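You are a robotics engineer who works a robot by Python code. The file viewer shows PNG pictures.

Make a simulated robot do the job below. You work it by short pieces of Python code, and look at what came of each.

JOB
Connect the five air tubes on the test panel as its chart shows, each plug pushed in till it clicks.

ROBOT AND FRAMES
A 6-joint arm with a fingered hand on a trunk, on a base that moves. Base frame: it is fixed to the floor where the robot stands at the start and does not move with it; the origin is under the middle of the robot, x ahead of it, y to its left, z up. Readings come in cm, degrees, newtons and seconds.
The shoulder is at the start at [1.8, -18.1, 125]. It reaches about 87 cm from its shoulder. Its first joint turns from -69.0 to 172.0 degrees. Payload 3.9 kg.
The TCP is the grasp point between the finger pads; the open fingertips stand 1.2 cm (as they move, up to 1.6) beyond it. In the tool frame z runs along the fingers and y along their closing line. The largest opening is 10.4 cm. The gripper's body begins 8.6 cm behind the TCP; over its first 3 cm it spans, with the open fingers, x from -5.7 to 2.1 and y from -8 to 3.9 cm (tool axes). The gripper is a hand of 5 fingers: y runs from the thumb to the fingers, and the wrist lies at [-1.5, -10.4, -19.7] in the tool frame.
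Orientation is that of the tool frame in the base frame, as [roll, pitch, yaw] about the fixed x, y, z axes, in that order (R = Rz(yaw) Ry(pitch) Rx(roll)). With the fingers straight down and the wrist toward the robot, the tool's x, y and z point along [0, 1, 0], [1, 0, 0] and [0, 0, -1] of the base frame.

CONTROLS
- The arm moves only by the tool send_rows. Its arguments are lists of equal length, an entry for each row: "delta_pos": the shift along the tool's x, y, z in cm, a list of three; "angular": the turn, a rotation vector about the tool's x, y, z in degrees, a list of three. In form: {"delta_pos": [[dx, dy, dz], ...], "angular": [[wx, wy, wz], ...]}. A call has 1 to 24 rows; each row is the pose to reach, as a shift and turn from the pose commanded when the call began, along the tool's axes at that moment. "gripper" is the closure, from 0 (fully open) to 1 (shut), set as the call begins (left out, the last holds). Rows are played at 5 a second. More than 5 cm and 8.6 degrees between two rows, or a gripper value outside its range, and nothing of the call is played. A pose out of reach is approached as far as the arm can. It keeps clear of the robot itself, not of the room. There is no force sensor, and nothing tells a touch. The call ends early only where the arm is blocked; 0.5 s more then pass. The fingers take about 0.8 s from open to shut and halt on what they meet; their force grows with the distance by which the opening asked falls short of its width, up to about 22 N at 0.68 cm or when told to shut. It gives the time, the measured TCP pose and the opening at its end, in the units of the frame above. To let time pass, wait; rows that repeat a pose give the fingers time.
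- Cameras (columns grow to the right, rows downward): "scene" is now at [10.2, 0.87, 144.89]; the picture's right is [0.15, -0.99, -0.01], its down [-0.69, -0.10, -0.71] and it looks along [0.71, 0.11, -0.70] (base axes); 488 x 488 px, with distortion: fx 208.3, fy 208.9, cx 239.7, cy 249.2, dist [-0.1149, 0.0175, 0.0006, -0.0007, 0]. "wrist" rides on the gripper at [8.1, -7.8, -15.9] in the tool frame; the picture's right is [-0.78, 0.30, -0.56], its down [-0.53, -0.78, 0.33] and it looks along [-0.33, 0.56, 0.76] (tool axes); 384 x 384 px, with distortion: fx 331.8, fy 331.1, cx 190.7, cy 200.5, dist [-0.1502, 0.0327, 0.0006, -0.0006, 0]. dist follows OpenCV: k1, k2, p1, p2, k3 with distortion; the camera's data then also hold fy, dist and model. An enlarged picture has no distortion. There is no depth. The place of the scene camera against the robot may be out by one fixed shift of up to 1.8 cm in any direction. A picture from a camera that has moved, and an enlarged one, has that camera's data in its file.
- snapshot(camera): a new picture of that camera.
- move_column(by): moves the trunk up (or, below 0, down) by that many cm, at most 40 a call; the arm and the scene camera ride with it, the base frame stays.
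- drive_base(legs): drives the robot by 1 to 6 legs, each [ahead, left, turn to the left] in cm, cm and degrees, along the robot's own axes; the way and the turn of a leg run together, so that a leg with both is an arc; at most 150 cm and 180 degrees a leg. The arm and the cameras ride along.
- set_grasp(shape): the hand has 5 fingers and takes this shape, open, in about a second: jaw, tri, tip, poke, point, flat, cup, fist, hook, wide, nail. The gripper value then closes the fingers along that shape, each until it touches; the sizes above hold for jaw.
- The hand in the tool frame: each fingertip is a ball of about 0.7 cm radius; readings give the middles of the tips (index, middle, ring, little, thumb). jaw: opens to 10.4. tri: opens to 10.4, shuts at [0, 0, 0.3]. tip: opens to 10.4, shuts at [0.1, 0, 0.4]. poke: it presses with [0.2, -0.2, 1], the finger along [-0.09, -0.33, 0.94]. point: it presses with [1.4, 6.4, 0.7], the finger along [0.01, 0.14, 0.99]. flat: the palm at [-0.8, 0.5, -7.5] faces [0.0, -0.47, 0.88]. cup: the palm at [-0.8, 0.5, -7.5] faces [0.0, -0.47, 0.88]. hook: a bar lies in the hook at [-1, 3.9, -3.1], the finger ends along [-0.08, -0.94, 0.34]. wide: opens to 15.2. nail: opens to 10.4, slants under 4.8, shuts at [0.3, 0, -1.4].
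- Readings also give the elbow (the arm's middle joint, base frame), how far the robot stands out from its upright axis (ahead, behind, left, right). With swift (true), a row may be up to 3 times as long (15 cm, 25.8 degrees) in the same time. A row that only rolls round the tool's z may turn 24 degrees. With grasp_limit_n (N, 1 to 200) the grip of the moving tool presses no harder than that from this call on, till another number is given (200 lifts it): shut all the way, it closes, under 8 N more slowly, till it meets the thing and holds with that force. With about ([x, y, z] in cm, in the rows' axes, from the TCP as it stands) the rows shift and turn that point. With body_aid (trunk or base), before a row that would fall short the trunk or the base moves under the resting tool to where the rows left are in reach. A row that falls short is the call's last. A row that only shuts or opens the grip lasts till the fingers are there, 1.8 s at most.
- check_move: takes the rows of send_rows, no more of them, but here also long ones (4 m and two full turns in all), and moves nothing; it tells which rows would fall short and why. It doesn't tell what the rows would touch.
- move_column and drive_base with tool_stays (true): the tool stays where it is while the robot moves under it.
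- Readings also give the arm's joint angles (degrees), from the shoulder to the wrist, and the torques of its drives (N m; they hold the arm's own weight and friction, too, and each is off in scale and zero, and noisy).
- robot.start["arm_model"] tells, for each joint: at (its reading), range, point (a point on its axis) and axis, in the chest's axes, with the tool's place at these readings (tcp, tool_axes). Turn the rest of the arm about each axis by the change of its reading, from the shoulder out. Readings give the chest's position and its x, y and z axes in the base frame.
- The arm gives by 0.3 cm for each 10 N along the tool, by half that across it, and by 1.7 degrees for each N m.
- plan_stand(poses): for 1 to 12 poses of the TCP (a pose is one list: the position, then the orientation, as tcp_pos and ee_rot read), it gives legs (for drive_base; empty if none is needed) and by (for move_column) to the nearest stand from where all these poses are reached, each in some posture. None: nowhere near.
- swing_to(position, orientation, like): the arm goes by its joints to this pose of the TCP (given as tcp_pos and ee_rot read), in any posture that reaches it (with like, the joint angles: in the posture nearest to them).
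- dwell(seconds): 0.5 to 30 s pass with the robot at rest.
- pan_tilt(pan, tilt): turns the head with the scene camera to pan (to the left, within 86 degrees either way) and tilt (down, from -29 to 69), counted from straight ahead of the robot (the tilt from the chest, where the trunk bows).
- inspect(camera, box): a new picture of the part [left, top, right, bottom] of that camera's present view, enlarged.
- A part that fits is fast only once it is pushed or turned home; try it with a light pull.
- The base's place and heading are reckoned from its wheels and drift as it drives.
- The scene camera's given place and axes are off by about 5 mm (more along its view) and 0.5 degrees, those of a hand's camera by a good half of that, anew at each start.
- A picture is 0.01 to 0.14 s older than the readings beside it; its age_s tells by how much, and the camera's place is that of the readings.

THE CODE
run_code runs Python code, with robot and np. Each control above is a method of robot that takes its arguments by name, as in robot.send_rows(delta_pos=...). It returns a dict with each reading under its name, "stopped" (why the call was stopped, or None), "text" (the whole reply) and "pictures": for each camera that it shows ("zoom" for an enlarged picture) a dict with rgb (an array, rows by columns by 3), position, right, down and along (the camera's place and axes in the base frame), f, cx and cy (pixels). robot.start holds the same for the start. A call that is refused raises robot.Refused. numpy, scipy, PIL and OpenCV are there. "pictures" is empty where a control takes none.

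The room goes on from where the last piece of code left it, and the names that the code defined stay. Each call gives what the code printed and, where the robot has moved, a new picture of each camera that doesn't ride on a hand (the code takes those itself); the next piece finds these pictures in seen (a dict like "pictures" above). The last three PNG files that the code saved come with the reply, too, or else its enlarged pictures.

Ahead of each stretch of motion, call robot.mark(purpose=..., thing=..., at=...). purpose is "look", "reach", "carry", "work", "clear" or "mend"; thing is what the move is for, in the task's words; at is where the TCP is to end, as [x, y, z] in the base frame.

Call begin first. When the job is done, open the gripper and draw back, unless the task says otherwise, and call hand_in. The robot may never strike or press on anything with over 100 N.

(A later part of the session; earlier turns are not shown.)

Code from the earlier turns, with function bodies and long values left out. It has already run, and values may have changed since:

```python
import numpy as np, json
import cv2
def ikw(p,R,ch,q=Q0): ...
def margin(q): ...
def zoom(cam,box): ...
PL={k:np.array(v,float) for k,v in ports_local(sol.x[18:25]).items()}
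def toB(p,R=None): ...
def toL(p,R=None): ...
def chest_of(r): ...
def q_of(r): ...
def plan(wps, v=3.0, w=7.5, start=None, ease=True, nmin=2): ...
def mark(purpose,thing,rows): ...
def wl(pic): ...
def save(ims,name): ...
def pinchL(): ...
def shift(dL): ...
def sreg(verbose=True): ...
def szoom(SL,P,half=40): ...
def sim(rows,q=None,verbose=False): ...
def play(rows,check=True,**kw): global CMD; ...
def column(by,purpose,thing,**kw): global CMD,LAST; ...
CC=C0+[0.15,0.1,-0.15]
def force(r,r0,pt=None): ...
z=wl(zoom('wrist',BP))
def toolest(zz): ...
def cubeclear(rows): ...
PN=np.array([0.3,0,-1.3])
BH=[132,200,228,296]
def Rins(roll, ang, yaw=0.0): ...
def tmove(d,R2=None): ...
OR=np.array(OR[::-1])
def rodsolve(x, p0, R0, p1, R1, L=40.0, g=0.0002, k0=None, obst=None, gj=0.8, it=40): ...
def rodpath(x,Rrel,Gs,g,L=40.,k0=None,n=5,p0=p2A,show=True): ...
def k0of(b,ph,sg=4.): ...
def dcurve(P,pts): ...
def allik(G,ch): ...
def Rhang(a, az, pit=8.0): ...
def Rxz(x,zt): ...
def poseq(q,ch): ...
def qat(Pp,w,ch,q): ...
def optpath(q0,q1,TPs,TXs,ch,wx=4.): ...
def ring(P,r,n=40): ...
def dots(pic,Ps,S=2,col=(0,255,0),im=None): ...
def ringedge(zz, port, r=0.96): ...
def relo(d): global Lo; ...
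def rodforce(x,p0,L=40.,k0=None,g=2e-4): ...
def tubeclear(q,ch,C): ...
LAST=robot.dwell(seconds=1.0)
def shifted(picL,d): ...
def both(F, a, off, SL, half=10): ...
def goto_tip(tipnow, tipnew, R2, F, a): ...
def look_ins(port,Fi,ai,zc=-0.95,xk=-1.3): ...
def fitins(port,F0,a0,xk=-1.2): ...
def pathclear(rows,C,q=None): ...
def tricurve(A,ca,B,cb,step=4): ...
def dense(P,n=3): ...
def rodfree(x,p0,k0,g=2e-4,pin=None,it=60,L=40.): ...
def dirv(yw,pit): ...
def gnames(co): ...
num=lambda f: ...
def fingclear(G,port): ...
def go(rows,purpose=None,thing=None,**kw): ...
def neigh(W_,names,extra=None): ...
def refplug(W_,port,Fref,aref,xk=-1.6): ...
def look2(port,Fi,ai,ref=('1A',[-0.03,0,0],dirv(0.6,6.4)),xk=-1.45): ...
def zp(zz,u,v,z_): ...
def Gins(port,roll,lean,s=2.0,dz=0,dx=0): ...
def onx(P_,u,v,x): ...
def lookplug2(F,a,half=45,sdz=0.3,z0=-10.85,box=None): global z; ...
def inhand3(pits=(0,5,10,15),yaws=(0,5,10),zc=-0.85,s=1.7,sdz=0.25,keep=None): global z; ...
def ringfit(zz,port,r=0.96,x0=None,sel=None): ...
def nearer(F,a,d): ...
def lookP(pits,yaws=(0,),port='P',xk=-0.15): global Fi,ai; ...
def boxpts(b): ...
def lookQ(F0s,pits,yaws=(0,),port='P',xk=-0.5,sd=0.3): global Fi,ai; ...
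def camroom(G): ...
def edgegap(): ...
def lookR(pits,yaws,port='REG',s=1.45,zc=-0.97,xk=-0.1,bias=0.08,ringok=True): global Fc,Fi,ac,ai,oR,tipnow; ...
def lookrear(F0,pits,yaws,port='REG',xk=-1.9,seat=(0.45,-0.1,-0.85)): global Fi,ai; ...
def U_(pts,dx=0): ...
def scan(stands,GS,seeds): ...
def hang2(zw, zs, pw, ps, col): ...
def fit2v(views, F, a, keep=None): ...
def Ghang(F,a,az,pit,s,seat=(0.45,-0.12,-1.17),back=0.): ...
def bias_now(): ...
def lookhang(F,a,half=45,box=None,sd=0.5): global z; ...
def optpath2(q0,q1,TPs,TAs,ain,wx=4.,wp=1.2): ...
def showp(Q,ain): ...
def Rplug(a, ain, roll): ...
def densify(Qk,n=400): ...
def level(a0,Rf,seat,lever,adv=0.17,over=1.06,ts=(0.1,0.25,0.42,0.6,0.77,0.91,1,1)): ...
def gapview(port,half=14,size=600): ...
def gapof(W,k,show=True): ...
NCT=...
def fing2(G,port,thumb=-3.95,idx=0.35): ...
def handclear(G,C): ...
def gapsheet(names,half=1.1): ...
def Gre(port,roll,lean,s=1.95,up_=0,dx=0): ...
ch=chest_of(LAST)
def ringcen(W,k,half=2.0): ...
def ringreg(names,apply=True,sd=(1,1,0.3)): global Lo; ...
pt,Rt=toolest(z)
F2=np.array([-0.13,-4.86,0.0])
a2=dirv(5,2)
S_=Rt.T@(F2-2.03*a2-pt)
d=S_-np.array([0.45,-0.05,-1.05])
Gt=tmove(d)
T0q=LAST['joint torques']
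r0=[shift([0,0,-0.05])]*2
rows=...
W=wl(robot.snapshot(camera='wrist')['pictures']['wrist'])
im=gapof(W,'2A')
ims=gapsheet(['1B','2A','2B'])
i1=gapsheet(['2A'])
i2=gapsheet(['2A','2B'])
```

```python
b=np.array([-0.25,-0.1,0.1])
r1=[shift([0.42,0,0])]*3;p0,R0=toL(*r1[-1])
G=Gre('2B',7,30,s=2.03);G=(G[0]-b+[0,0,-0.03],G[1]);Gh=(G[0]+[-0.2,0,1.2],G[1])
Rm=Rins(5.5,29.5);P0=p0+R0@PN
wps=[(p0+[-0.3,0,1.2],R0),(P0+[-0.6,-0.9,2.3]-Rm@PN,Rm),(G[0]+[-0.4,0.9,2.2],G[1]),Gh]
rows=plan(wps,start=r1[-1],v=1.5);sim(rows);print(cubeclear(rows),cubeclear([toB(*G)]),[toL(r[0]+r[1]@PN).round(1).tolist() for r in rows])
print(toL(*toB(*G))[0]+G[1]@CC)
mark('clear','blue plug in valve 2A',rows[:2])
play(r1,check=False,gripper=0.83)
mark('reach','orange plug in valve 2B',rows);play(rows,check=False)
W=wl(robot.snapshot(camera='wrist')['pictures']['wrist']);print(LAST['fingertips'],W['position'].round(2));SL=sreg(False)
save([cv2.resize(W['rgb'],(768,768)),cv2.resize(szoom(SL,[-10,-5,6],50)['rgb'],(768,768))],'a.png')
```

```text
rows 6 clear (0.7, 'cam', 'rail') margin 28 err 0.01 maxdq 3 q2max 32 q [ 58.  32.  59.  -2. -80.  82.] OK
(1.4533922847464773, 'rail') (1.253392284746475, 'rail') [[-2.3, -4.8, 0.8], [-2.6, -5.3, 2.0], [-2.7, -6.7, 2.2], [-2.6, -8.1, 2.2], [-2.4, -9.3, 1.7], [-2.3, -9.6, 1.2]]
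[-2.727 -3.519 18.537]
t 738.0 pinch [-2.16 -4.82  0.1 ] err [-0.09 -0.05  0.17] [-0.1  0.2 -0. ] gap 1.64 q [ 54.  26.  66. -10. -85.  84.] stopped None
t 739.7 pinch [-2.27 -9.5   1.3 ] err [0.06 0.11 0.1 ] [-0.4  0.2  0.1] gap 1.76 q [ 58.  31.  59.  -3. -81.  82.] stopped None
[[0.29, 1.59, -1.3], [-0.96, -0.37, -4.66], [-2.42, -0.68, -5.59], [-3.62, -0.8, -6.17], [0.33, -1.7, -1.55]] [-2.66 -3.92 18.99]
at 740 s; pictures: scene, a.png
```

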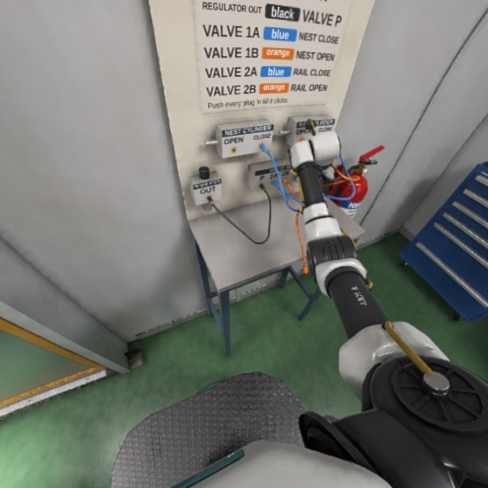

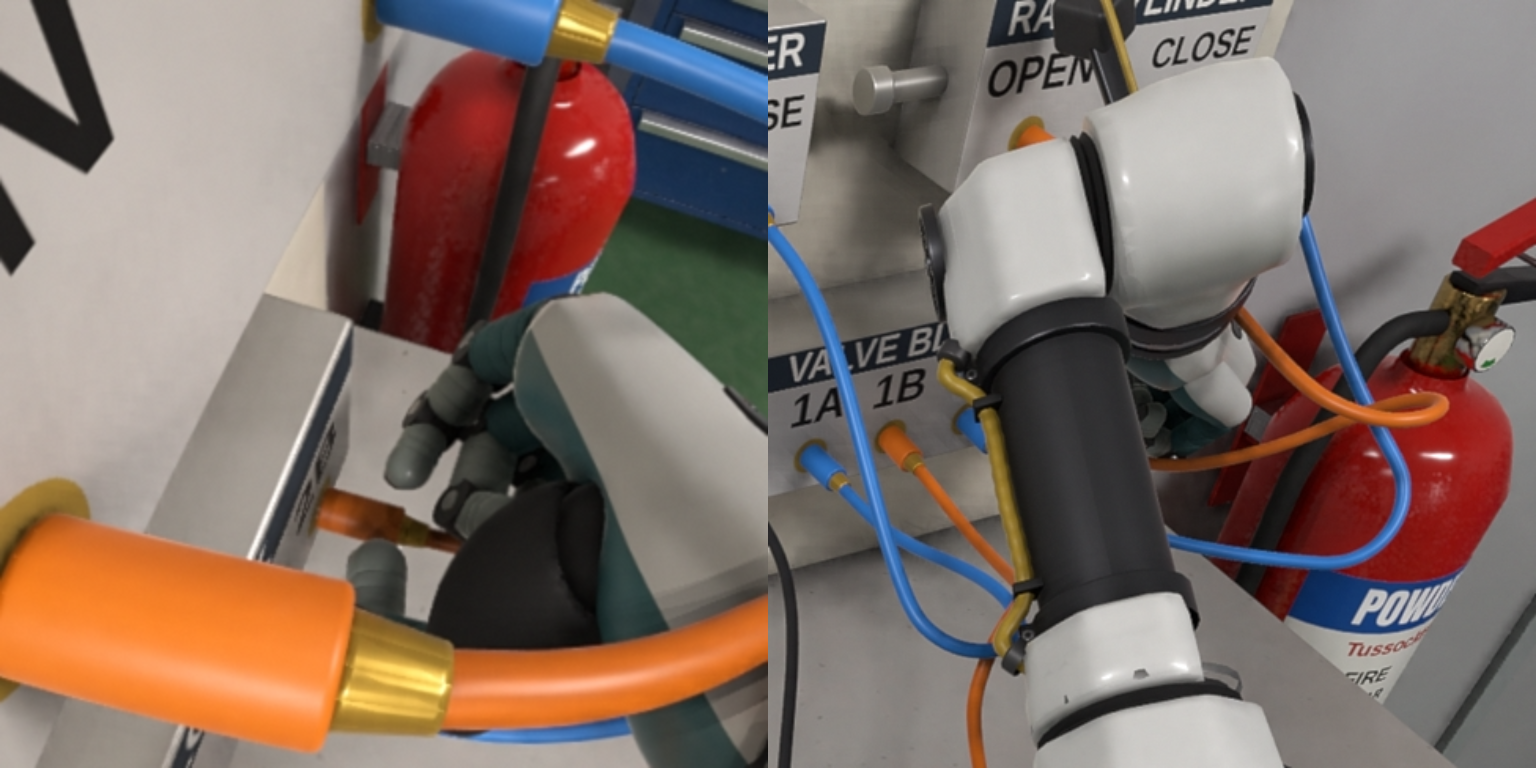

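```python
F2,a2=lookhang(PL['2B']+[-0.11,0,0],dirv(0,2),half=40,sd=0.1);i0=z['im'];zkeep=z
ims=gapsheet(['2B','RC']);q=zoom('wrist',[160,0,224,64])
save([cv2.resize(i0,(550,550))]+ims+[cv2.resize(q['rgb'],(550,550))],'a.png')
```

```text
plug [-0.2  -9.66 -0.02] [0.999 0.039 0.009] score 63 | tool F [1.6  0.11 1.02] [-2.9 29.5] at pinch [0.45 0.17 0.37]
camera [-2.7 -3.9 19. ]
2B angle 7.7
RC out of view
at 740 s; pictures: a.png
```

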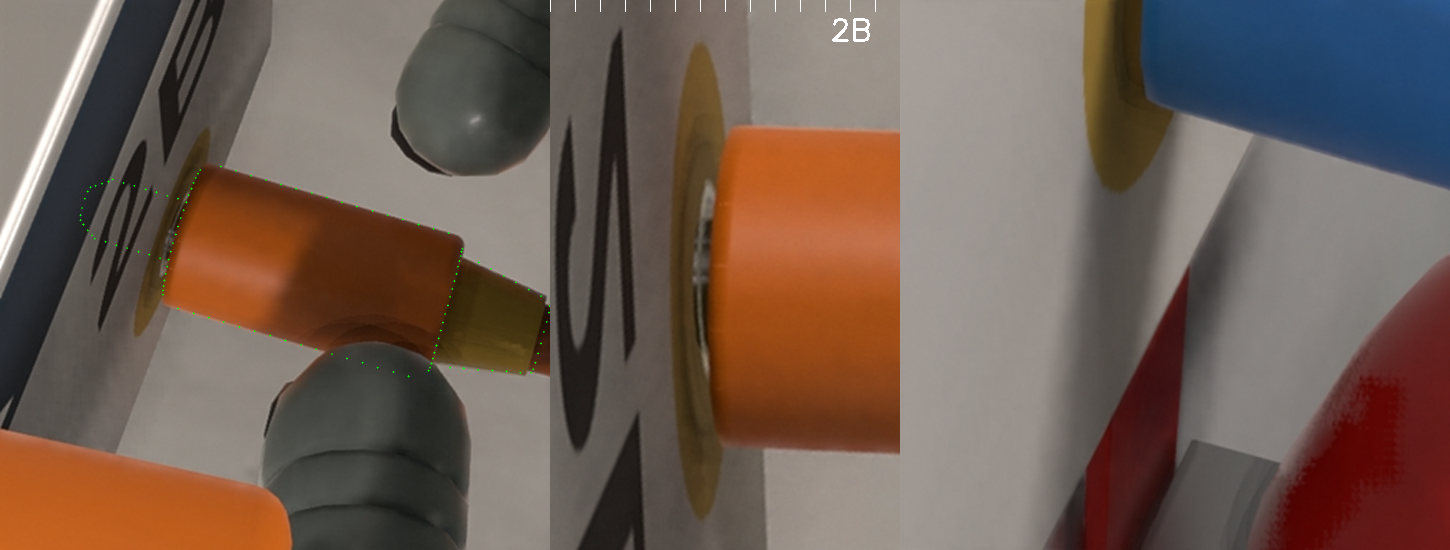

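```python
pt,Rt=toolest(zkeep);a2=dirv(2,2)
S_=Rt.T@(F2-2.03*a2-pt);d=S_-np.array([0.45,-0.05,-1.08]);print(S_.round(2),d.round(2),(Rt@d).round(2))
Gt=tmove(d);rows=plan([toL(*Gt)],v=0.7)+[Gt]
print(cubeclear(rows),fing2(toL(*Gt),'2A'))
go(rows,'reach','orange plug in valve 2B');T0q=LAST['joint torques']
lookQ([[2.25,-0.2,-0.1]],(26,30),(-3,),port='2B',xk=0.5,sd=0.1)
W=wl(robot.snapshot(camera='wrist')['pictures']['wrist'])
save([lookQ.im,cv2.resize(W['rgb'],(lookQ.im.shape[0],)*2)],'a.png')
```

```text
[-0.19  0.2   0.07] [-0.64  0.25  1.15] [ 0.01 -0.1  -1.33]
(1.4366554738856399, 'rail') 0.06
rows 4 clear (0.7, 'cam', 'rail') margin 35 err 0.02 maxdq 1 q2max 32 q [ 57.  32.  58.  -2. -79.  82.] OK
t 740.7 pinch [-2.31 -9.66  0.09] err [-0.01  0.03  0.22] [-0.5  0.7 -0.3] gap 1.76 q [ 57.  31.  58.  -3. -79.  82.] stopped None
tool F [ 2.2  -0.08 -0.03] [-3.8 26.6] score 77 at pinch [ 0.4   0.04 -0.93] | local F [-0.02 -0.09 -0.14] [2.7 3.2] force [0. 0. 0.] [0.29, 1.59, -1.3] [0.33, -1.7, -1.55] gap 1.76
at 741 s; pictures: scene, a.png
```

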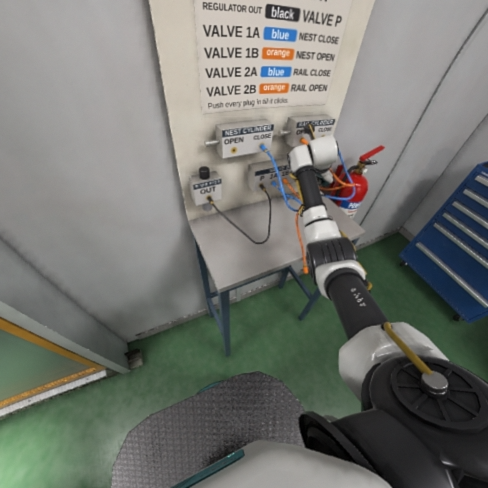

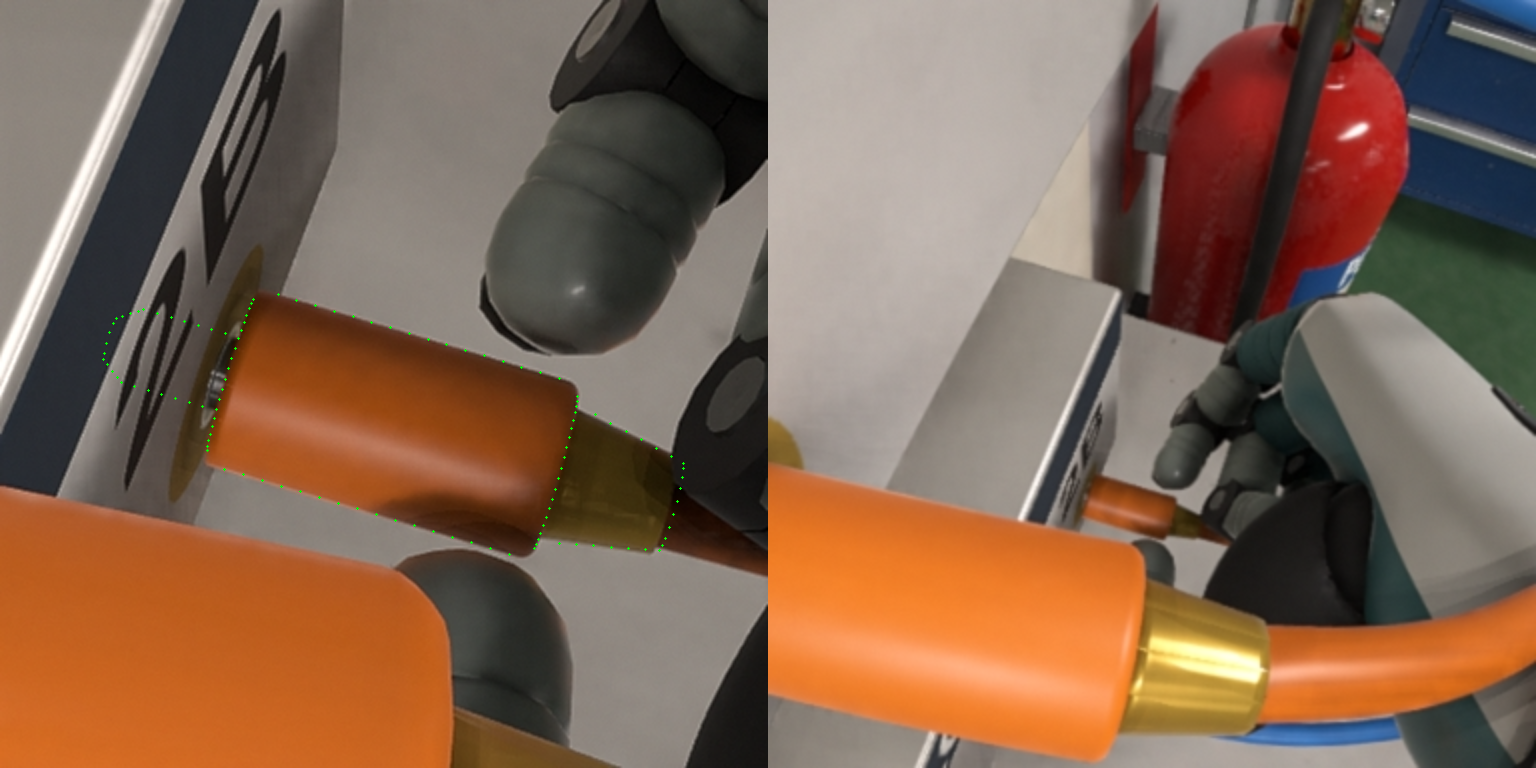

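```python
mark('work','orange plug in valve 2B',[shift([0.95,0.15,0.05])])
play([shift([0,0,-0.05])]*2,check=False,gripper=1,grasp_limit_n=18)
print('force',force(LAST,T0q)[0],LAST['fingertips'][0],LAST['fingertips'][4])
rows=[shift([0.2,0.06,0.02]),shift([0.45,0.12,0.05]),shift([0.7,0.14,0.06]),shift([0.95,0.15,0.06]),shift([0.95,0.15,0.06])]
play(rows,check=False)
print('force',force(LAST,T0q)[0],LAST['fingertips'][0],LAST['fingertips'][4])
W=wl(robot.snapshot(camera='wrist')['pictures']['wrist']);ims=gapsheet(['2B']);save([cv2.resize(W['rgb'],(550,550))]+ims,'a.png')
```

```text
t 742.0 pinch [-2.31 -9.59 -0.08] err [0.   0.11 0.1 ] [-0.5  0.4 -0. ] gap 0.69 q [ 57.  31.  58.  -3. -79.  82.] stopped None
force [-2.   1.6  1.5] [0.29, 0.88, -1.4] [0.33, -1.23, -1.56]
t 743.3 pinch [-1.96 -9.81  0.01] err [-0.59 -0.27  0.14] [-0.5  0.1 -0.3] gap 0.62 q [ 58.  30.  56.  -4. -78.  82.] stopped None
force [12.4  1.5  1.5] [0.4, 1.0, -1.4] [0.13, -1.22, -1.62]
camera [-2.4 -4.  17.6]
2B angle 7.5
at 743 s; pictures: scene, a.png
```

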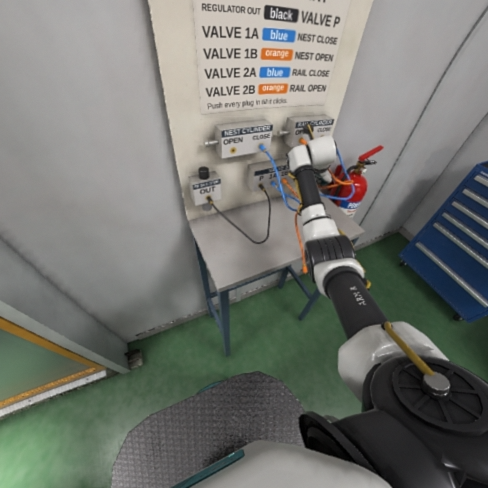

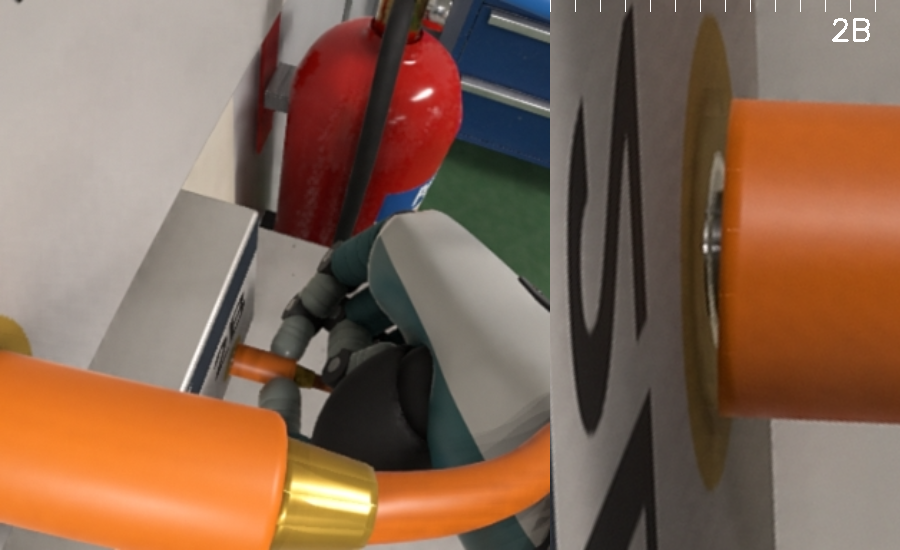

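```python
rows=[shift([-0.1,0.03,0.12]),shift([-0.1,0.06,0.25]),shift([0,0.08,0.35]),shift([0,0.08,0.35])]
play(rows,check=False)
print('force',force(LAST,T0q)[0],LAST['fingertips'][0],LAST['fingertips'][4])
W=wl(robot.snapshot(camera='wrist')['pictures']['wrist']);ims=gapsheet(['2B']);save([cv2.resize(gapof(W,'2B'),(550,550))]+ims,'a.png')
```

```text
t 744.2 pinch [-2.08 -9.73  0.05] err [-0.71 -0.26 -0.17] [-0.2  0.  -0.2] gap 0.6 q [ 58.  30.  56.  -4. -78.  82.] stopped None
force [10.9  4.6  6. ] [0.3, 0.98, -1.3] [0.13, -1.22, -1.62]
camera [-2.3 -4.1 17.7]
2B angle 7.1
2B gap 0.05 side [-0.05 -0.01] [4.4 3.8] score 41 ring length 1.88
at 744 s; pictures: scene, a.png
```

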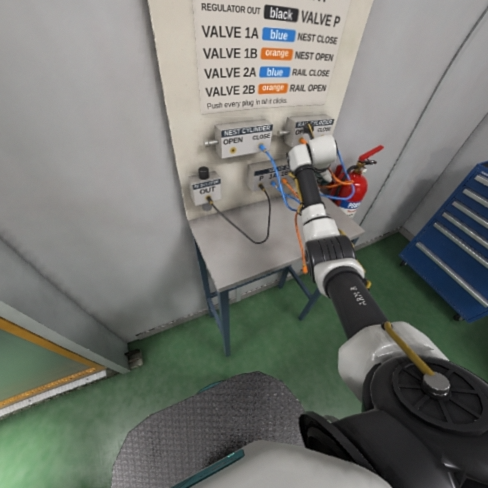

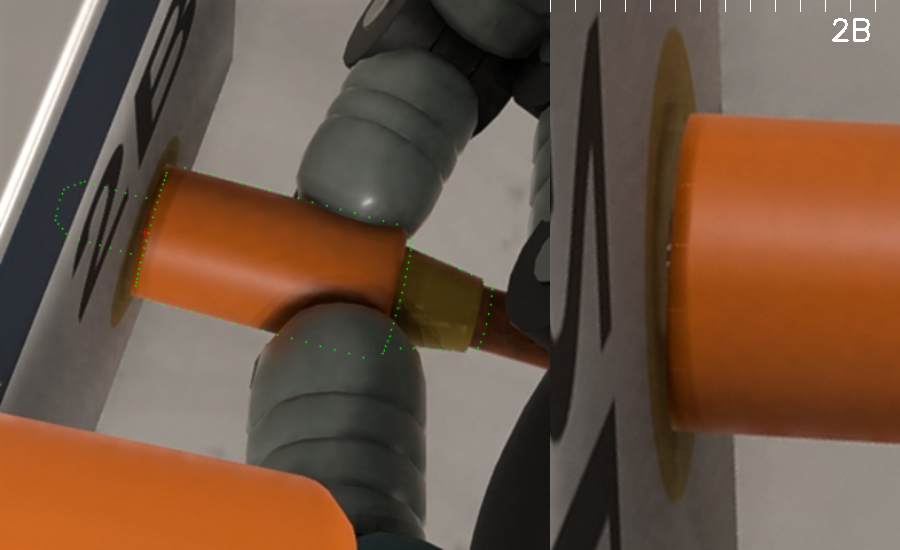

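```python
play([shift([-0.45,-0.05,-0.08]),shift([-0.9,-0.08,-0.16]),shift([-1.25,-0.1,-0.22]),shift([-1.25,-0.1,-0.22])],check=False)
print('force',force(LAST,T0q)[0],LAST['fingertips'][0],LAST['fingertips'][4]);i2=gapsheet(['2B'])
save(i2,'a.png')
```

```text
t 745.1 pinch [-2.36 -9.5  -0.04] err [ 0.26  0.07 -0.04] [-0.4 -0.2  0.1] gap 0.56 q [ 56.  31.  60.  -2. -80.  83.] stopped None
force [-7.8  4.9  2.4] [0.3, 0.98, -1.3] [0.27, -1.07, -1.49]
camera [-2.7 -3.7 17.8]
2B angle 8.3
at 745 s; pictures: scene, a.png
```

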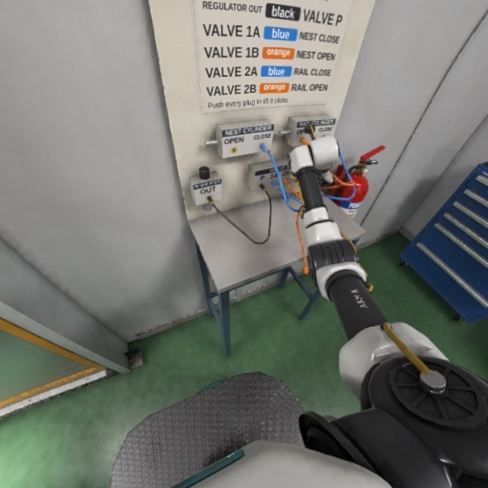

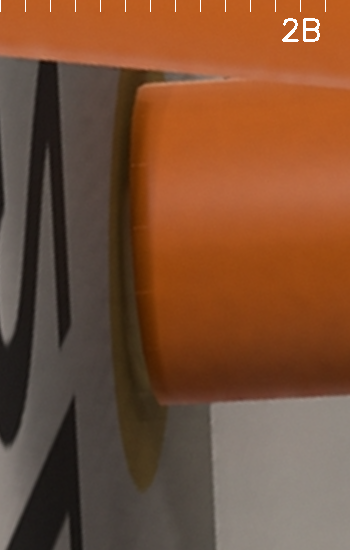

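```python
r1=[shift([0.35,-0.05,0])]*3;p0,R0=toL(*r1[-1]);P0=p0+R0@PN
Rm=Rins(6,28.5)
wps=[(p0+[-0.25,0,1.2],R0),(P0+[-0.4,0.5,2.6]-Rm@PN,Rm)]
rows=plan(wps,start=r1[-1],v=1.2);sim(rows);print(cubeclear(rows))
mark('clear','orange plug in valve 2B',rows)
play(r1,check=False,gripper=0.83);play(rows,check=False)
W=wl(robot.snapshot(camera='wrist')['pictures']['wrist']);ims=gapsheet(['2B','RC','RO','2A']);save([cv2.resize(W['rgb'],(550,550))]+ims,'a.png')
```

```text
rows 4 clear (0.8, 'cam', 'rail') margin 32 err 0.02 maxdq 2 q2max 32 q [ 59.  31.  59.  -3. -83.  80.] OK
(1.467813288240603, 'rail')
t 746.2 pinch [-2.27 -9.48  0.17] err [0.   0.13 0.17] [-0.5  0.1  0. ] gap 1.83 q [ 57.  31.  59.  -3. -80.  82.] stopped None
t 747.5 pinch [-2.7  -9.1   2.59] err [-0.02  0.02 -0.01] [-0.2 -0.5 -0.2] gap 1.76 q [ 59.  31.  61.  -4. -84.  81.] stopped None
camera [-2.6 -3.2 20.2]
2B angle 6.9
RC angle 12.4
RO angle 22.1
2A angle 7.2
at 748 s; pictures: scene, a.png
```

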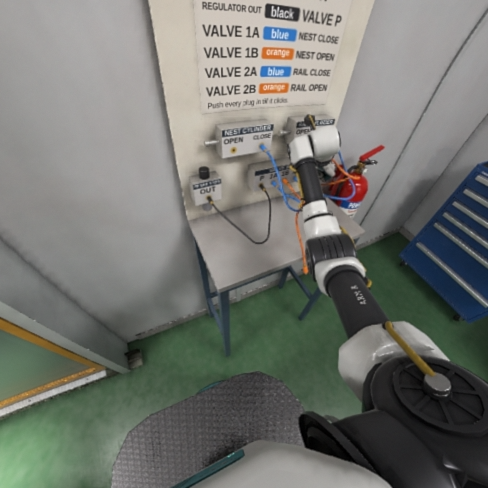

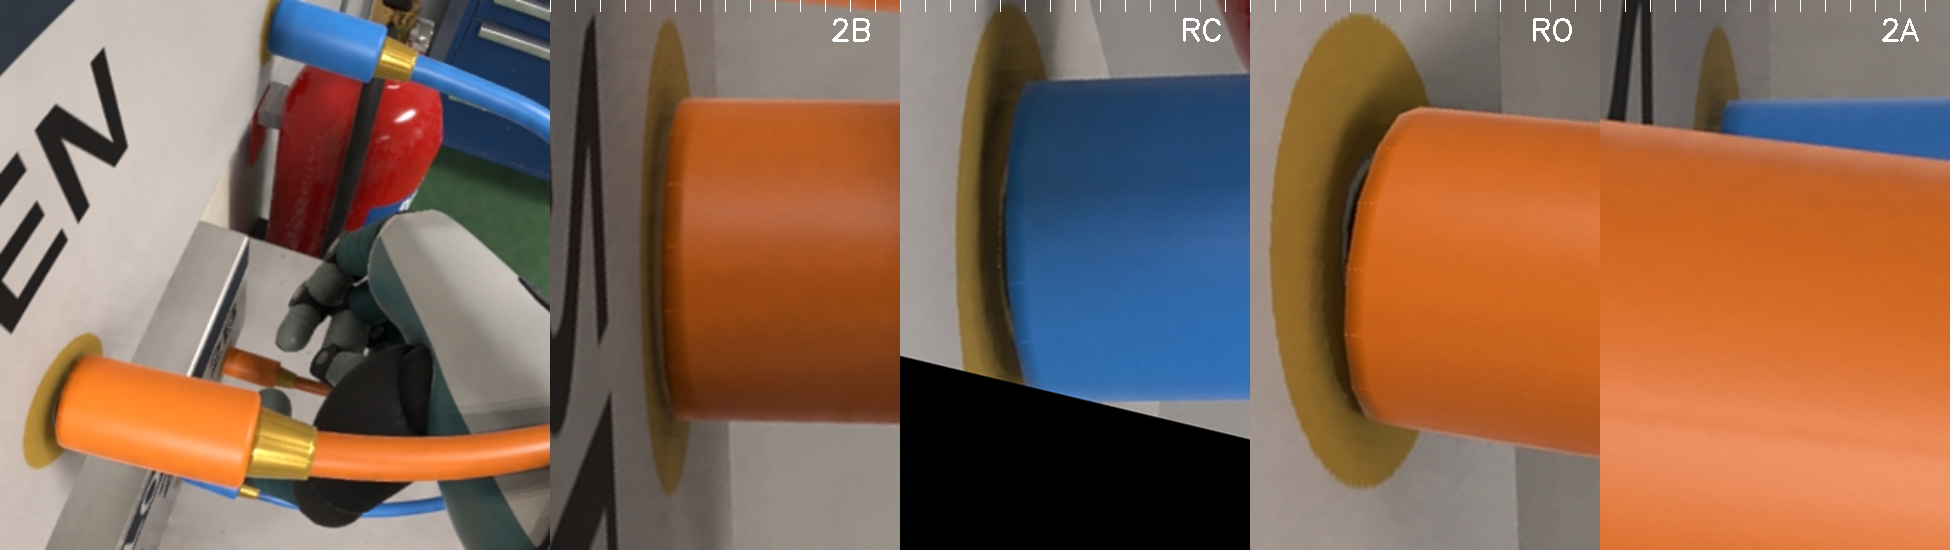

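```python
def Gp(P,R): return (np.array(P,float)-R@PN,R)
wps=[Gp([-3.0,-5,2.9],Rins(7,27)),Gp([-3.7,-0.8,3.4],Rins(8.5,24)),Gp([-5.3,1.7,5.0],Rins(9,22))]
rows=plan(wps,v=2.5);sim(rows);print(cubeclear(rows),[handclear(toL(*r),NCT)[0] for r in rows],[handclear(toL(*r),OR)[0] for r in rows],[toL(r[0]+r[1]@CC).round(1).tolist() for r in rows])
```

```text
rows 6 clear (0.9, 'cam', 'rail') margin 9 err 0.01 maxdq 5 q2max 30 q [  57.   23.   77.   -9. -106.   80.] OK
(1.4755806175252733, 'rail') [8.1, 6.2, 4.5, 3.2, 2.6, 2.5] [-3.3, -2.0, -2.0, -0.5, 0.4, 0.4] [[-2.7, -1.4, 21.2], [-2.7, 0.8, 21.4], [-2.5, 2.9, 21.7], [-2.4, 4.9, 22.1], [-3.1, 6.6, 23.1], [-3.4, 7.2, 23.7]]
at 748 s; pictures: none, as the robot has not moved
```

```python
wps=[Gp([-3.0,-5,2.9],Rins(7,27)),Gp([-3.5,-0.8,3.4],Rins(8.5,24)),Gp([-4.3,1.4,4.4],Rins(9,22))]
rows=plan(wps,v=2.5);print(cubeclear(rows),[handclear(toL(*r),NCT)[0] for r in rows])
go(rows,'clear','orange plug in valve 2B')
W=wl(robot.snapshot(camera='wrist')['pictures']['wrist']);ims=gapsheet(['1A','1B','2A','2B','RO']);save(ims,'a.png');save([cv2.resize(W['rgb'],(768,768))],'b.png')
```

```text
(1.4829835698474265, 'rail') [8.2, 6.4, 4.8, 3.5, 2.7, 2.4]
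rows 6 clear (0.9, 'cam', 'rail') margin 12 err 0.01 maxdq 4 q2max 30 q [  58.   22.   74.  -10. -103.   80.] OK
t 749.7 pinch [-4.34  1.41  4.35] err [-0.04  0.01 -0.05] [-0.  -0.1  0.3] gap 1.76 q [  58.   22.   75.  -10. -104.   80.] stopped None
camera [-2.4  6.4 22.2]
1A angle 6.1
1B angle 5.9
2A angle 5.5
2B angle 5.0
RO angle 10.2
at 750 s; pictures: scene, a.png, b.png
```

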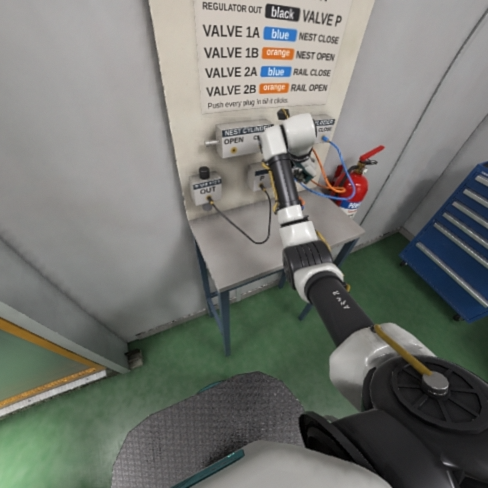

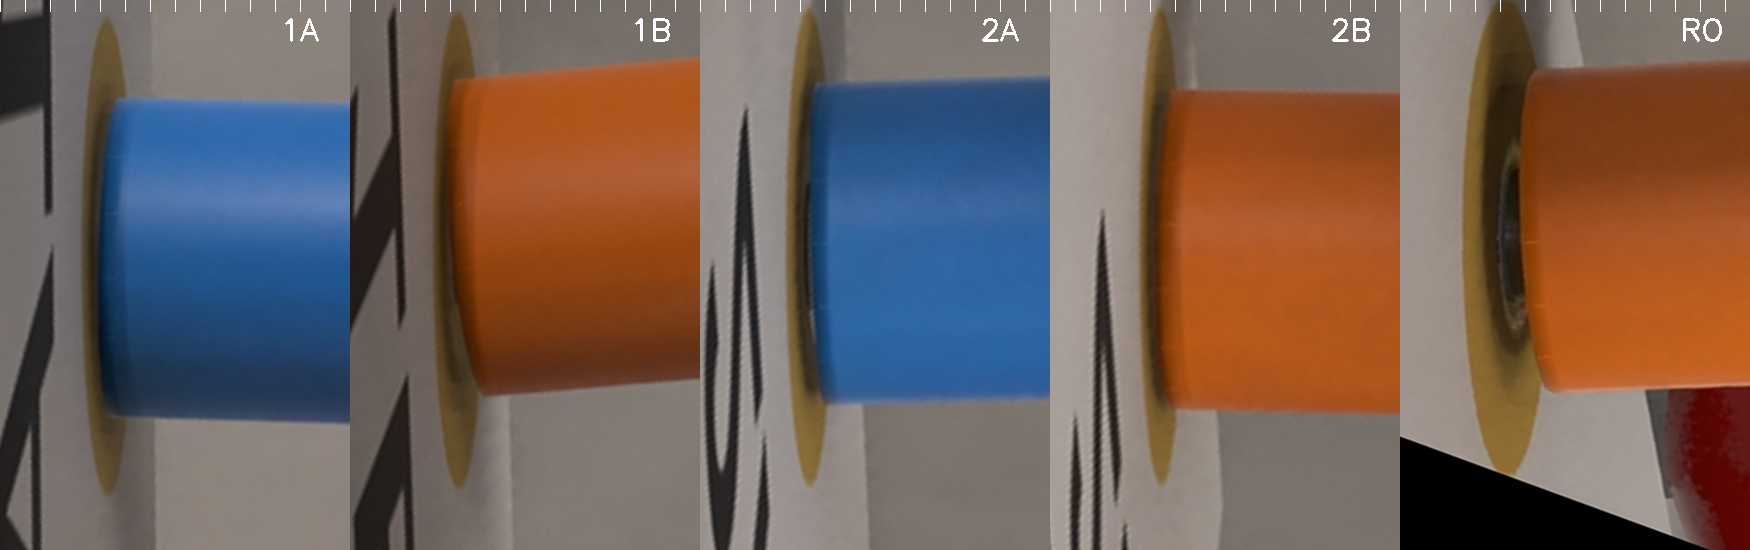

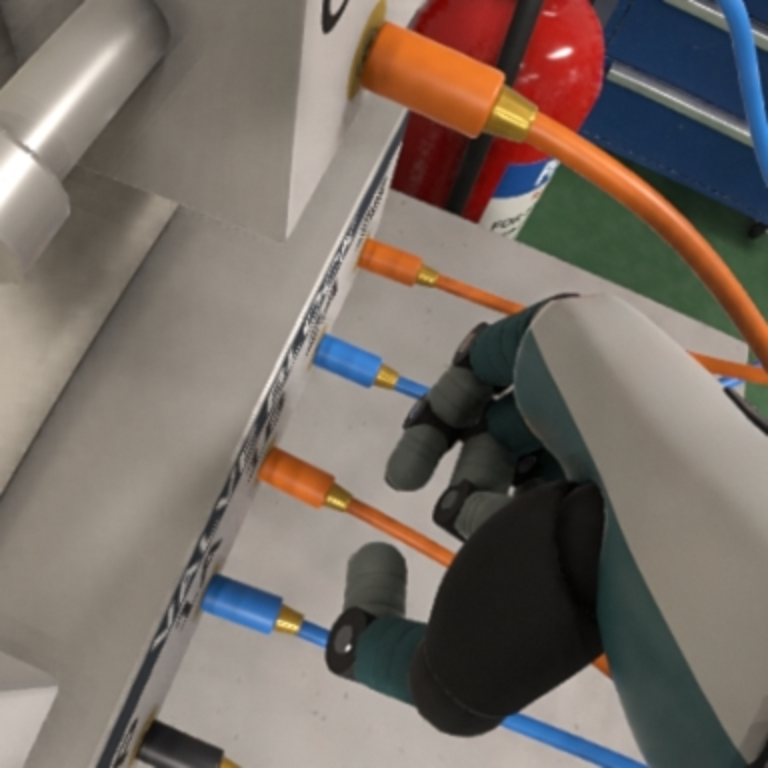

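```python
scan.v=True
GS={'RO':Gre('RO',0,24,2.03),'RC':Gre('RC',0,24,2.03),'RC-10':Gre('RC',-10,24,2.03),'up':Gp([-5.5,3,17.5],Rins(4,22))}
scan([(-66,48,0,28),(-66,48,0,35.5),(-66,48,0,40)],GS,[[q_of(LAST)]]*4)
W=wl(robot.snapshot(camera='wrist')['pictures']['wrist']);SL=sreg(False);zz=szoom(SL,[-10,-5,6],50)
save([cv2.resize(dots(W,OR),(768,768)),cv2.resize(dots(zz,OR),(768,768))],'a.png')
for P_,R_ in [([-5.5,2.6,5],Rins(7,22)),([-6,3.2,5.5],Rins(6,21)),([-6,3.2,8],Rins(6,21)),([-6,3.2,10.5],Rins(6,21)),([-6,3.2,13],Rins(6,21)),([-5.5,2.5,16],Rins(4,22)),([-4,-0.5,17.3],Rins(2,23))]:
    G=Gp(P_,R_);q,er=ikw(*toB(*G),ch,q_of(LAST));print(P_,handclear(G,OR),handclear(G,NCT),cubeclear([toB(*G)]),q.round(0),margin(q).round(0))
```

```text
-66 48 0 28: 
    RO [73, 23, 61, -19, -97, 72] e0.0 m18 c2.2 pip
    RC [82, 29, 41, -16, -83, 68] e0.0 m21 c2.2 pip
    RC-10 [75, 28, 49, -23, -80, 69] e0.0 m29 c2.2 pip
    up [74, 17, 73, -22, -113, 70] e0.0 m2 c5.3 pip
-66 48 0 35.5: 
    RO [62, 22, 58, -18, -88, 77] e0.0 m27 c2.2 pip
    RC [73, 28, 35, -16, -73, 74] e0.0 m15 c2.2 pip
    RC-10 [66, 27, 43, -24, -71, 76] e0.0 m23 c2.2 pip
    up [61, 17, 73, -20, -105, 76] e0.0 m10 c5.3 pip
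-66 48 0 40: 
    RO [57, 21, 56, -18, -84, 80] e0.0 m31 c2.2 pip
    RC [69, 28, 32, -16, -68, 77] e0.0 m12 c2.2 pip
    RC-10 [62, 26, 39, -25, -66, 80] e0.0 m19 c2.2 pip
    up [55, 17, 73, -19, -101, 79] e0.0 m14 c5.3 pip
[-5.5, 2.6, 5] (1.3, 6) (1.6, 12) (3.571652084682774, 'nest') [  56.   21.   79.  -12. -106.   79.] 9.0
[-6, 3.2, 5.5] (1.7, 5) (1.1, 10) (3.9613162841861955, 'nest') [  56.   20.   80.  -14. -107.   78.] 8.0
[-6, 3.2, 8] (2.1, 4) (1.2, 10) (5.799966127952252, 'nest') [  59.   20.   80.  -15. -109.   76.] 6.0
[-6, 3.2, 10.5] (1.5, 0) (2.2, 9) (7.338161821425393, 'panel') [  63.   20.   78.  -16. -111.   74.] 4.0
[-6, 3.2, 13] (2.0, 0) (2.6, 8) (7.338161821425395, 'panel') [  66.   20.   77.  -18. -112.   73.] 3.0
[-5.5, 2.5, 16] (3.9, 0) (4.5, 8) (7.165684343478734, 'panel') [  71.   19.   73.  -20. -111.   71.] 4.0
[-4, -0.5, 17.3] (4.3, 2) (7.5, 8) (5.994220093503802, 'panel') [  75.   21.   66.  -21. -105.   70.] 10.0
at 750 s; pictures: a.png
```

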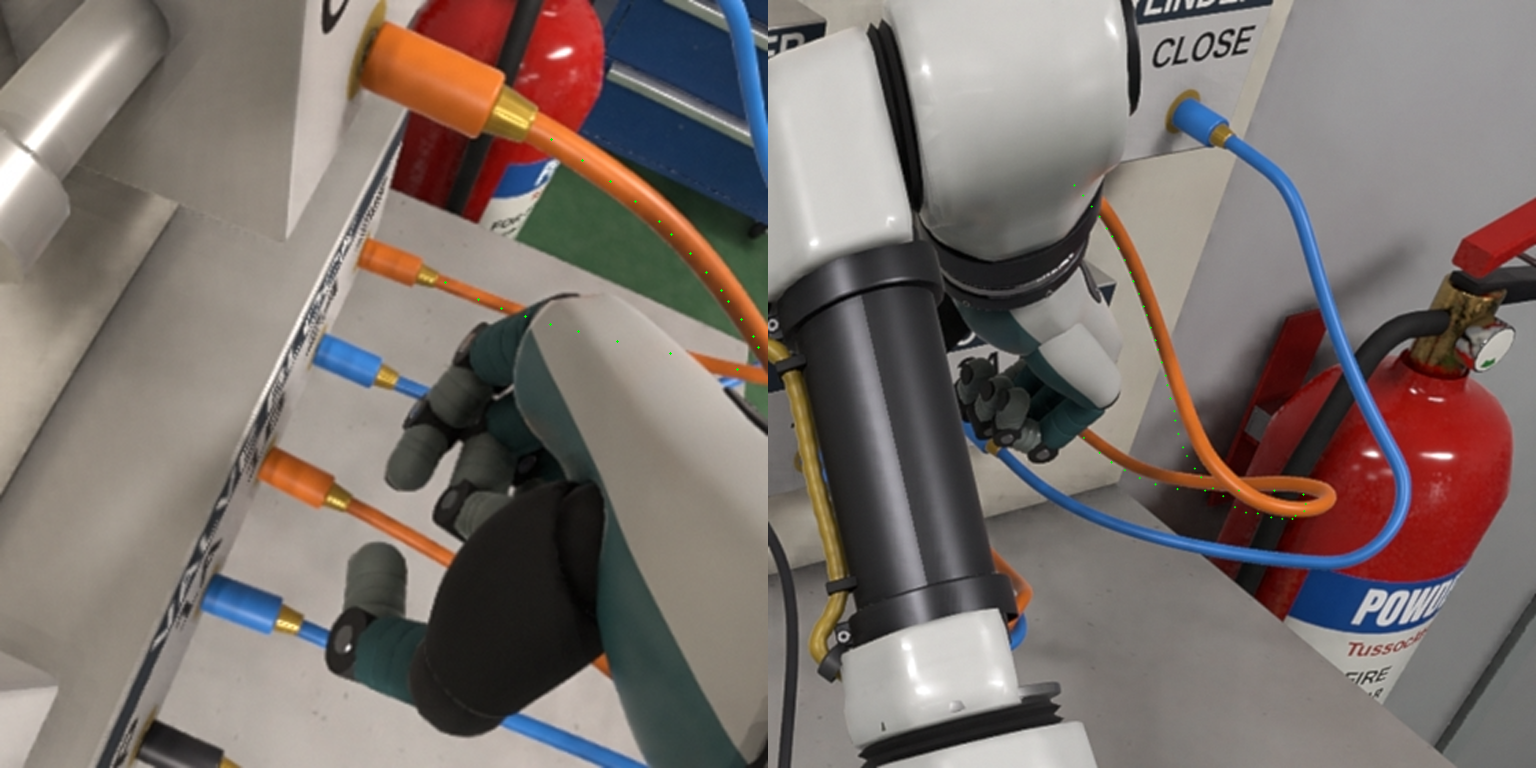

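```python
rows=plan([Gp([-5.7,3.0,5.6],Rins(6,22))],v=2.0)
go(rows,'clear','orange plug in valve 2B')
column(7.5,'reach','blue plug in RAIL CLOSE');ch=chest_of(LAST)
print(pinchL()[0].round(2))
G=Gre('RC',-4,24,s=2.03);Gh=(G[0]+[-0.2,0,1.5],G[1])
wps=[Gp([-5.2,2.4,15.8],Rins(4,22)),Gp([-4.2,-1,17.3],Rins(2,23)),Gp([-3.4,-7,17.4],Rins(-1,23.5)),(G[0]+[-0.5,1.2,2.7],G[1]),Gh]
rows=plan(wps,v=3);sim(rows);print(cubeclear(rows),[handclear(toL(*r),OR)[0] for r in rows],[toL(r[0]+r[1]@PN).round(1).tolist() for r in rows])
```

```text
t 750.7 pinch [-5.82  2.9   5.53] err [-0.12 -0.1  -0.07] [-0.1  0.   0.2] gap 1.76 q [  56.   20.   81.  -14. -107.   78.] stopped None
t 752.2 [61.97, 10.23, 109.16] [-35.5, 10.2] [  55.   19.   77.  -16. -104.   79.] gap 1.76
[-5.71  3.04 12.98]
rows 8 clear (2.5, 'pip', 'rail') margin 11 err 0.00 maxdq 8 q2max 29 q [ 71.  29.  39. -19. -74.  73.] OK
(4.880085654305932, 'panel') [2.8, 4.0, 4.5, 4.4, 3.1, 3.1, 4.4, 4.6] [[-5.5, 2.9, 14.7], [-4.8, 1.2, 16.7], [-4.1, -1.4, 17.3], [-3.7, -4.2, 17.4], [-3.4, -7.0, 17.4], [-3.1, -9.7, 17.2], [-2.8, -12.4, 16.5], [-2.6, -13.1, 15.7]]
at 752 s; pictures: scene
```

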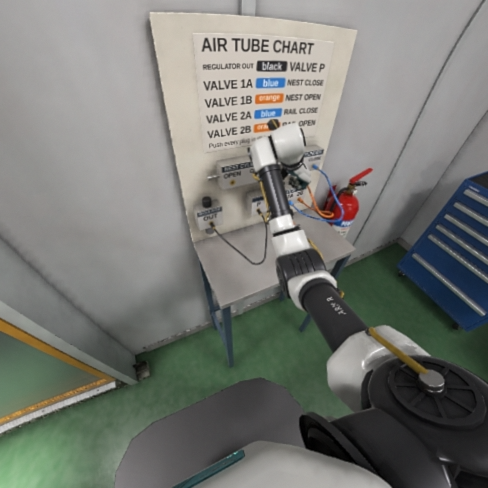

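```python
go(rows,'reach','blue plug in RAIL CLOSE')
W=wl(robot.snapshot(camera='wrist')['pictures']['wrist'])
ims=gapsheet(['RC','RO']);im=gapof(W,'RC')
F2,a2=lookhang(PL['RC']+[-0.1,0,0],dirv(0,3),half=45,sd=0.15);zkeep=z
save([cv2.resize(W['rgb'],(550,550)),cv2.resize(z['im'],(550,550))]+ims,'a.png')
```

```text
rows 8 clear (2.5, 'pip', 'rail') margin 11 err 0.00 maxdq 8 q2max 29 q [ 71.  29.  39. -19. -74.  73.] OK
t 754.3 pinch [ -2.59 -13.12  15.83] err [-0.03 -0.03  0.17] [ 0.   0.1 -0.3] gap 1.76 q [ 71.  29.  41. -19. -76.  73.] stopped None
camera [-1.2 -4.4 32.2]
RC angle 3.4
RO out of view
RC gap 0.04 side [ 0.2  -0.06] [0.5 2.4] score 53 ring length 2.24
plug [ -0.08 -12.93  14.1 ] [0.999 0.01  0.032] score 54 | tool F [ 2.05 -0.49  1.46] [-1.  21.9] at pinch [ 0.45 -0.46  0.82]
at 754 s; pictures: scene, a.png
```

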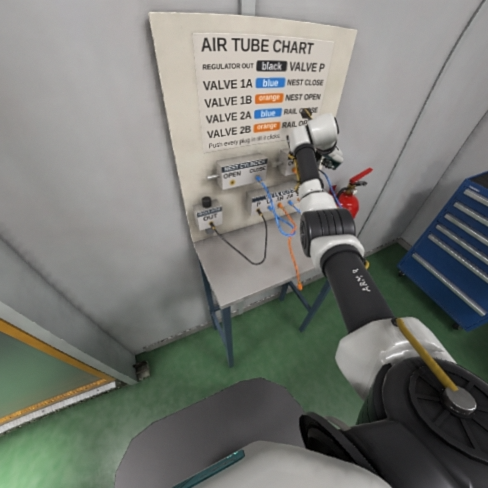

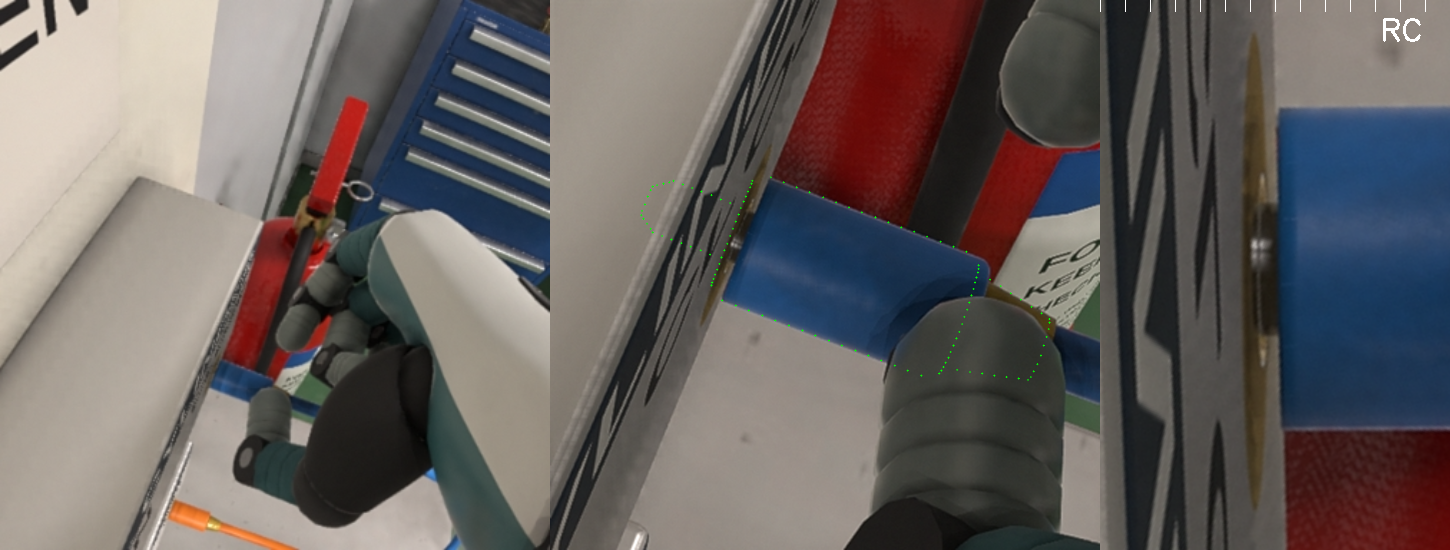

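```python
pt,Rt=toolest(zkeep);F2=np.array([-0.225,-12.99,14.0]);a2=dirv(0.5,3)
S_=Rt.T@(F2-2.03*a2-pt);d=S_-np.array([0.45,-0.05,-1.08]);print(S_.round(2),d.round(2),(Rt@d).round(2))
Gt=tmove(d);rows=plan([toL(*Gt)],v=0.9)+[Gt]
go(rows,'reach','blue plug in RAIL CLOSE');T0q=LAST['joint torques']
lookQ([[2.3,-0.1,-0.3]],(20,24),(0,),port='RC',xk=0.5,sd=0.1)
```

```text
[-0.02 -0.41  0.78] [-0.47 -0.36  1.86] [ 0.33  0.22 -1.91]
rows 5 clear (1.8, 'pip', 'plugRC') margin 19 err 0.00 maxdq 2 q2max 29 q [ 69.  29.  39. -19. -73.  74.] OK
t 756.0 pinch [ -2.13 -13.07  14.09] err [ 0.11 -0.2   0.34] [ 0.  -0.  -0.4] gap 1.76 q [ 69.  28.  41. -19. -74.  74.] stopped None
tool F [ 2.34 -0.07 -0.28] [-2.1 19.8] score 78 at pinch [ 0.4   0.   -0.98] | local F [-0.11  0.03 -0.03] [1.7 3.9] force [0. 0. 0.] [0.3, 1.61, -1.36] [0.33, -1.81, -1.52] gap 1.76
at 756 s; pictures: scene, a.png
```

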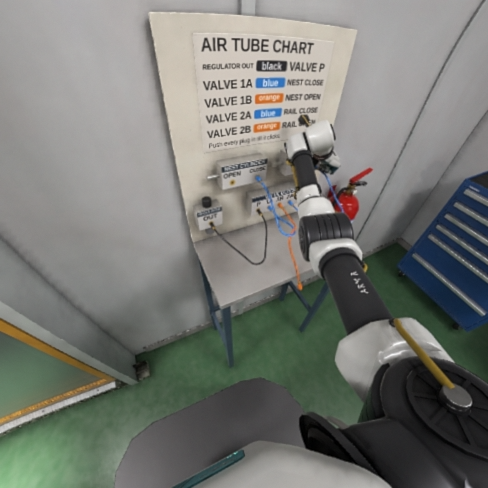

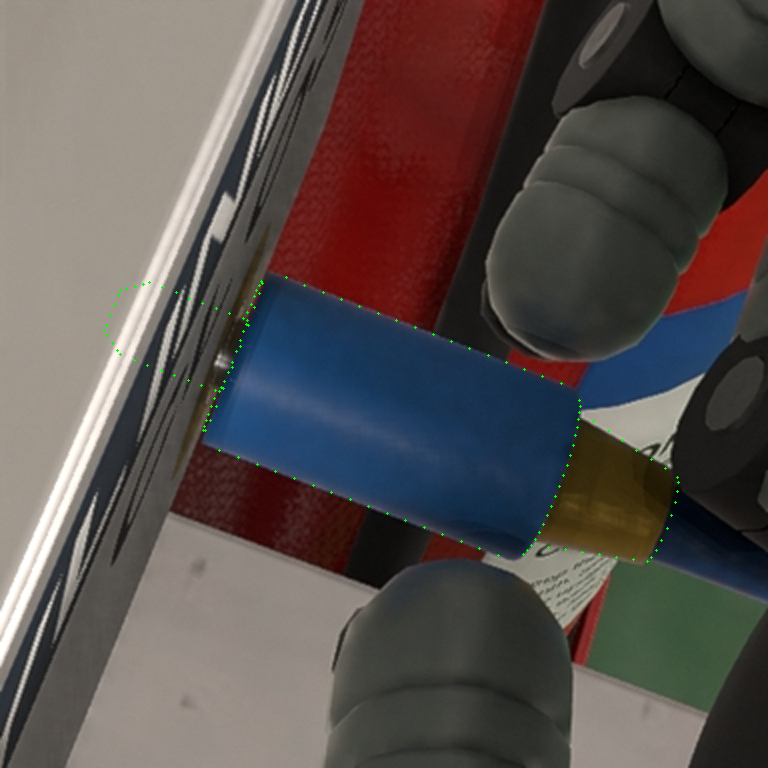

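```python
mark('work','blue plug in RAIL CLOSE',[shift([0.9,0.08,0.2])])
play([shift([0,-0.03,-0.02])]*2,check=False,gripper=1,grasp_limit_n=18)
print('force',force(LAST,T0q)[0],LAST['fingertips'][0],LAST['fingertips'][4])
rows=[shift([0.2,0.03,0.08]),shift([0.45,0.07,0.17]),shift([0.7,0.1,0.22]),shift([0.9,0.12,0.25]),shift([0.9,0.12,0.25])]
play(rows,check=False)
print('force',force(LAST,T0q)[0],LAST['fingertips'][0],LAST['fingertips'][4])
ims=gapsheet(['RC']);save([cv2.resize(zoom('wrist',BH)['rgb'],(550,550))]+ims,'a.png')
```

```text
t 757.2 pinch [ -2.44 -13.1   13.96] err [-0.2  -0.2   0.23] [ 0.1  0.1 -0.6] gap 0.74 q [ 69.  28.  41. -19. -74.  74.] stopped None
force [3.7 3.4 1.9] [0.74, 1.06, -1.2] [0.32, -1.2, -1.62]
t 758.6 pinch [ -2.1  -12.98  14.09] err [-0.76 -0.2   0.11] [ 0.2  0.1 -0.7] gap 0.73 q [ 72.  28.  36. -21. -72.  75.] stopped None
force [12.8  0.8  2.3] [0.42, 0.93, -1.43] [0.06, -1.21, -1.57]
camera [-0.4 -4.3 30.4]
RC angle 1.3
at 759 s; pictures: scene, a.png
```

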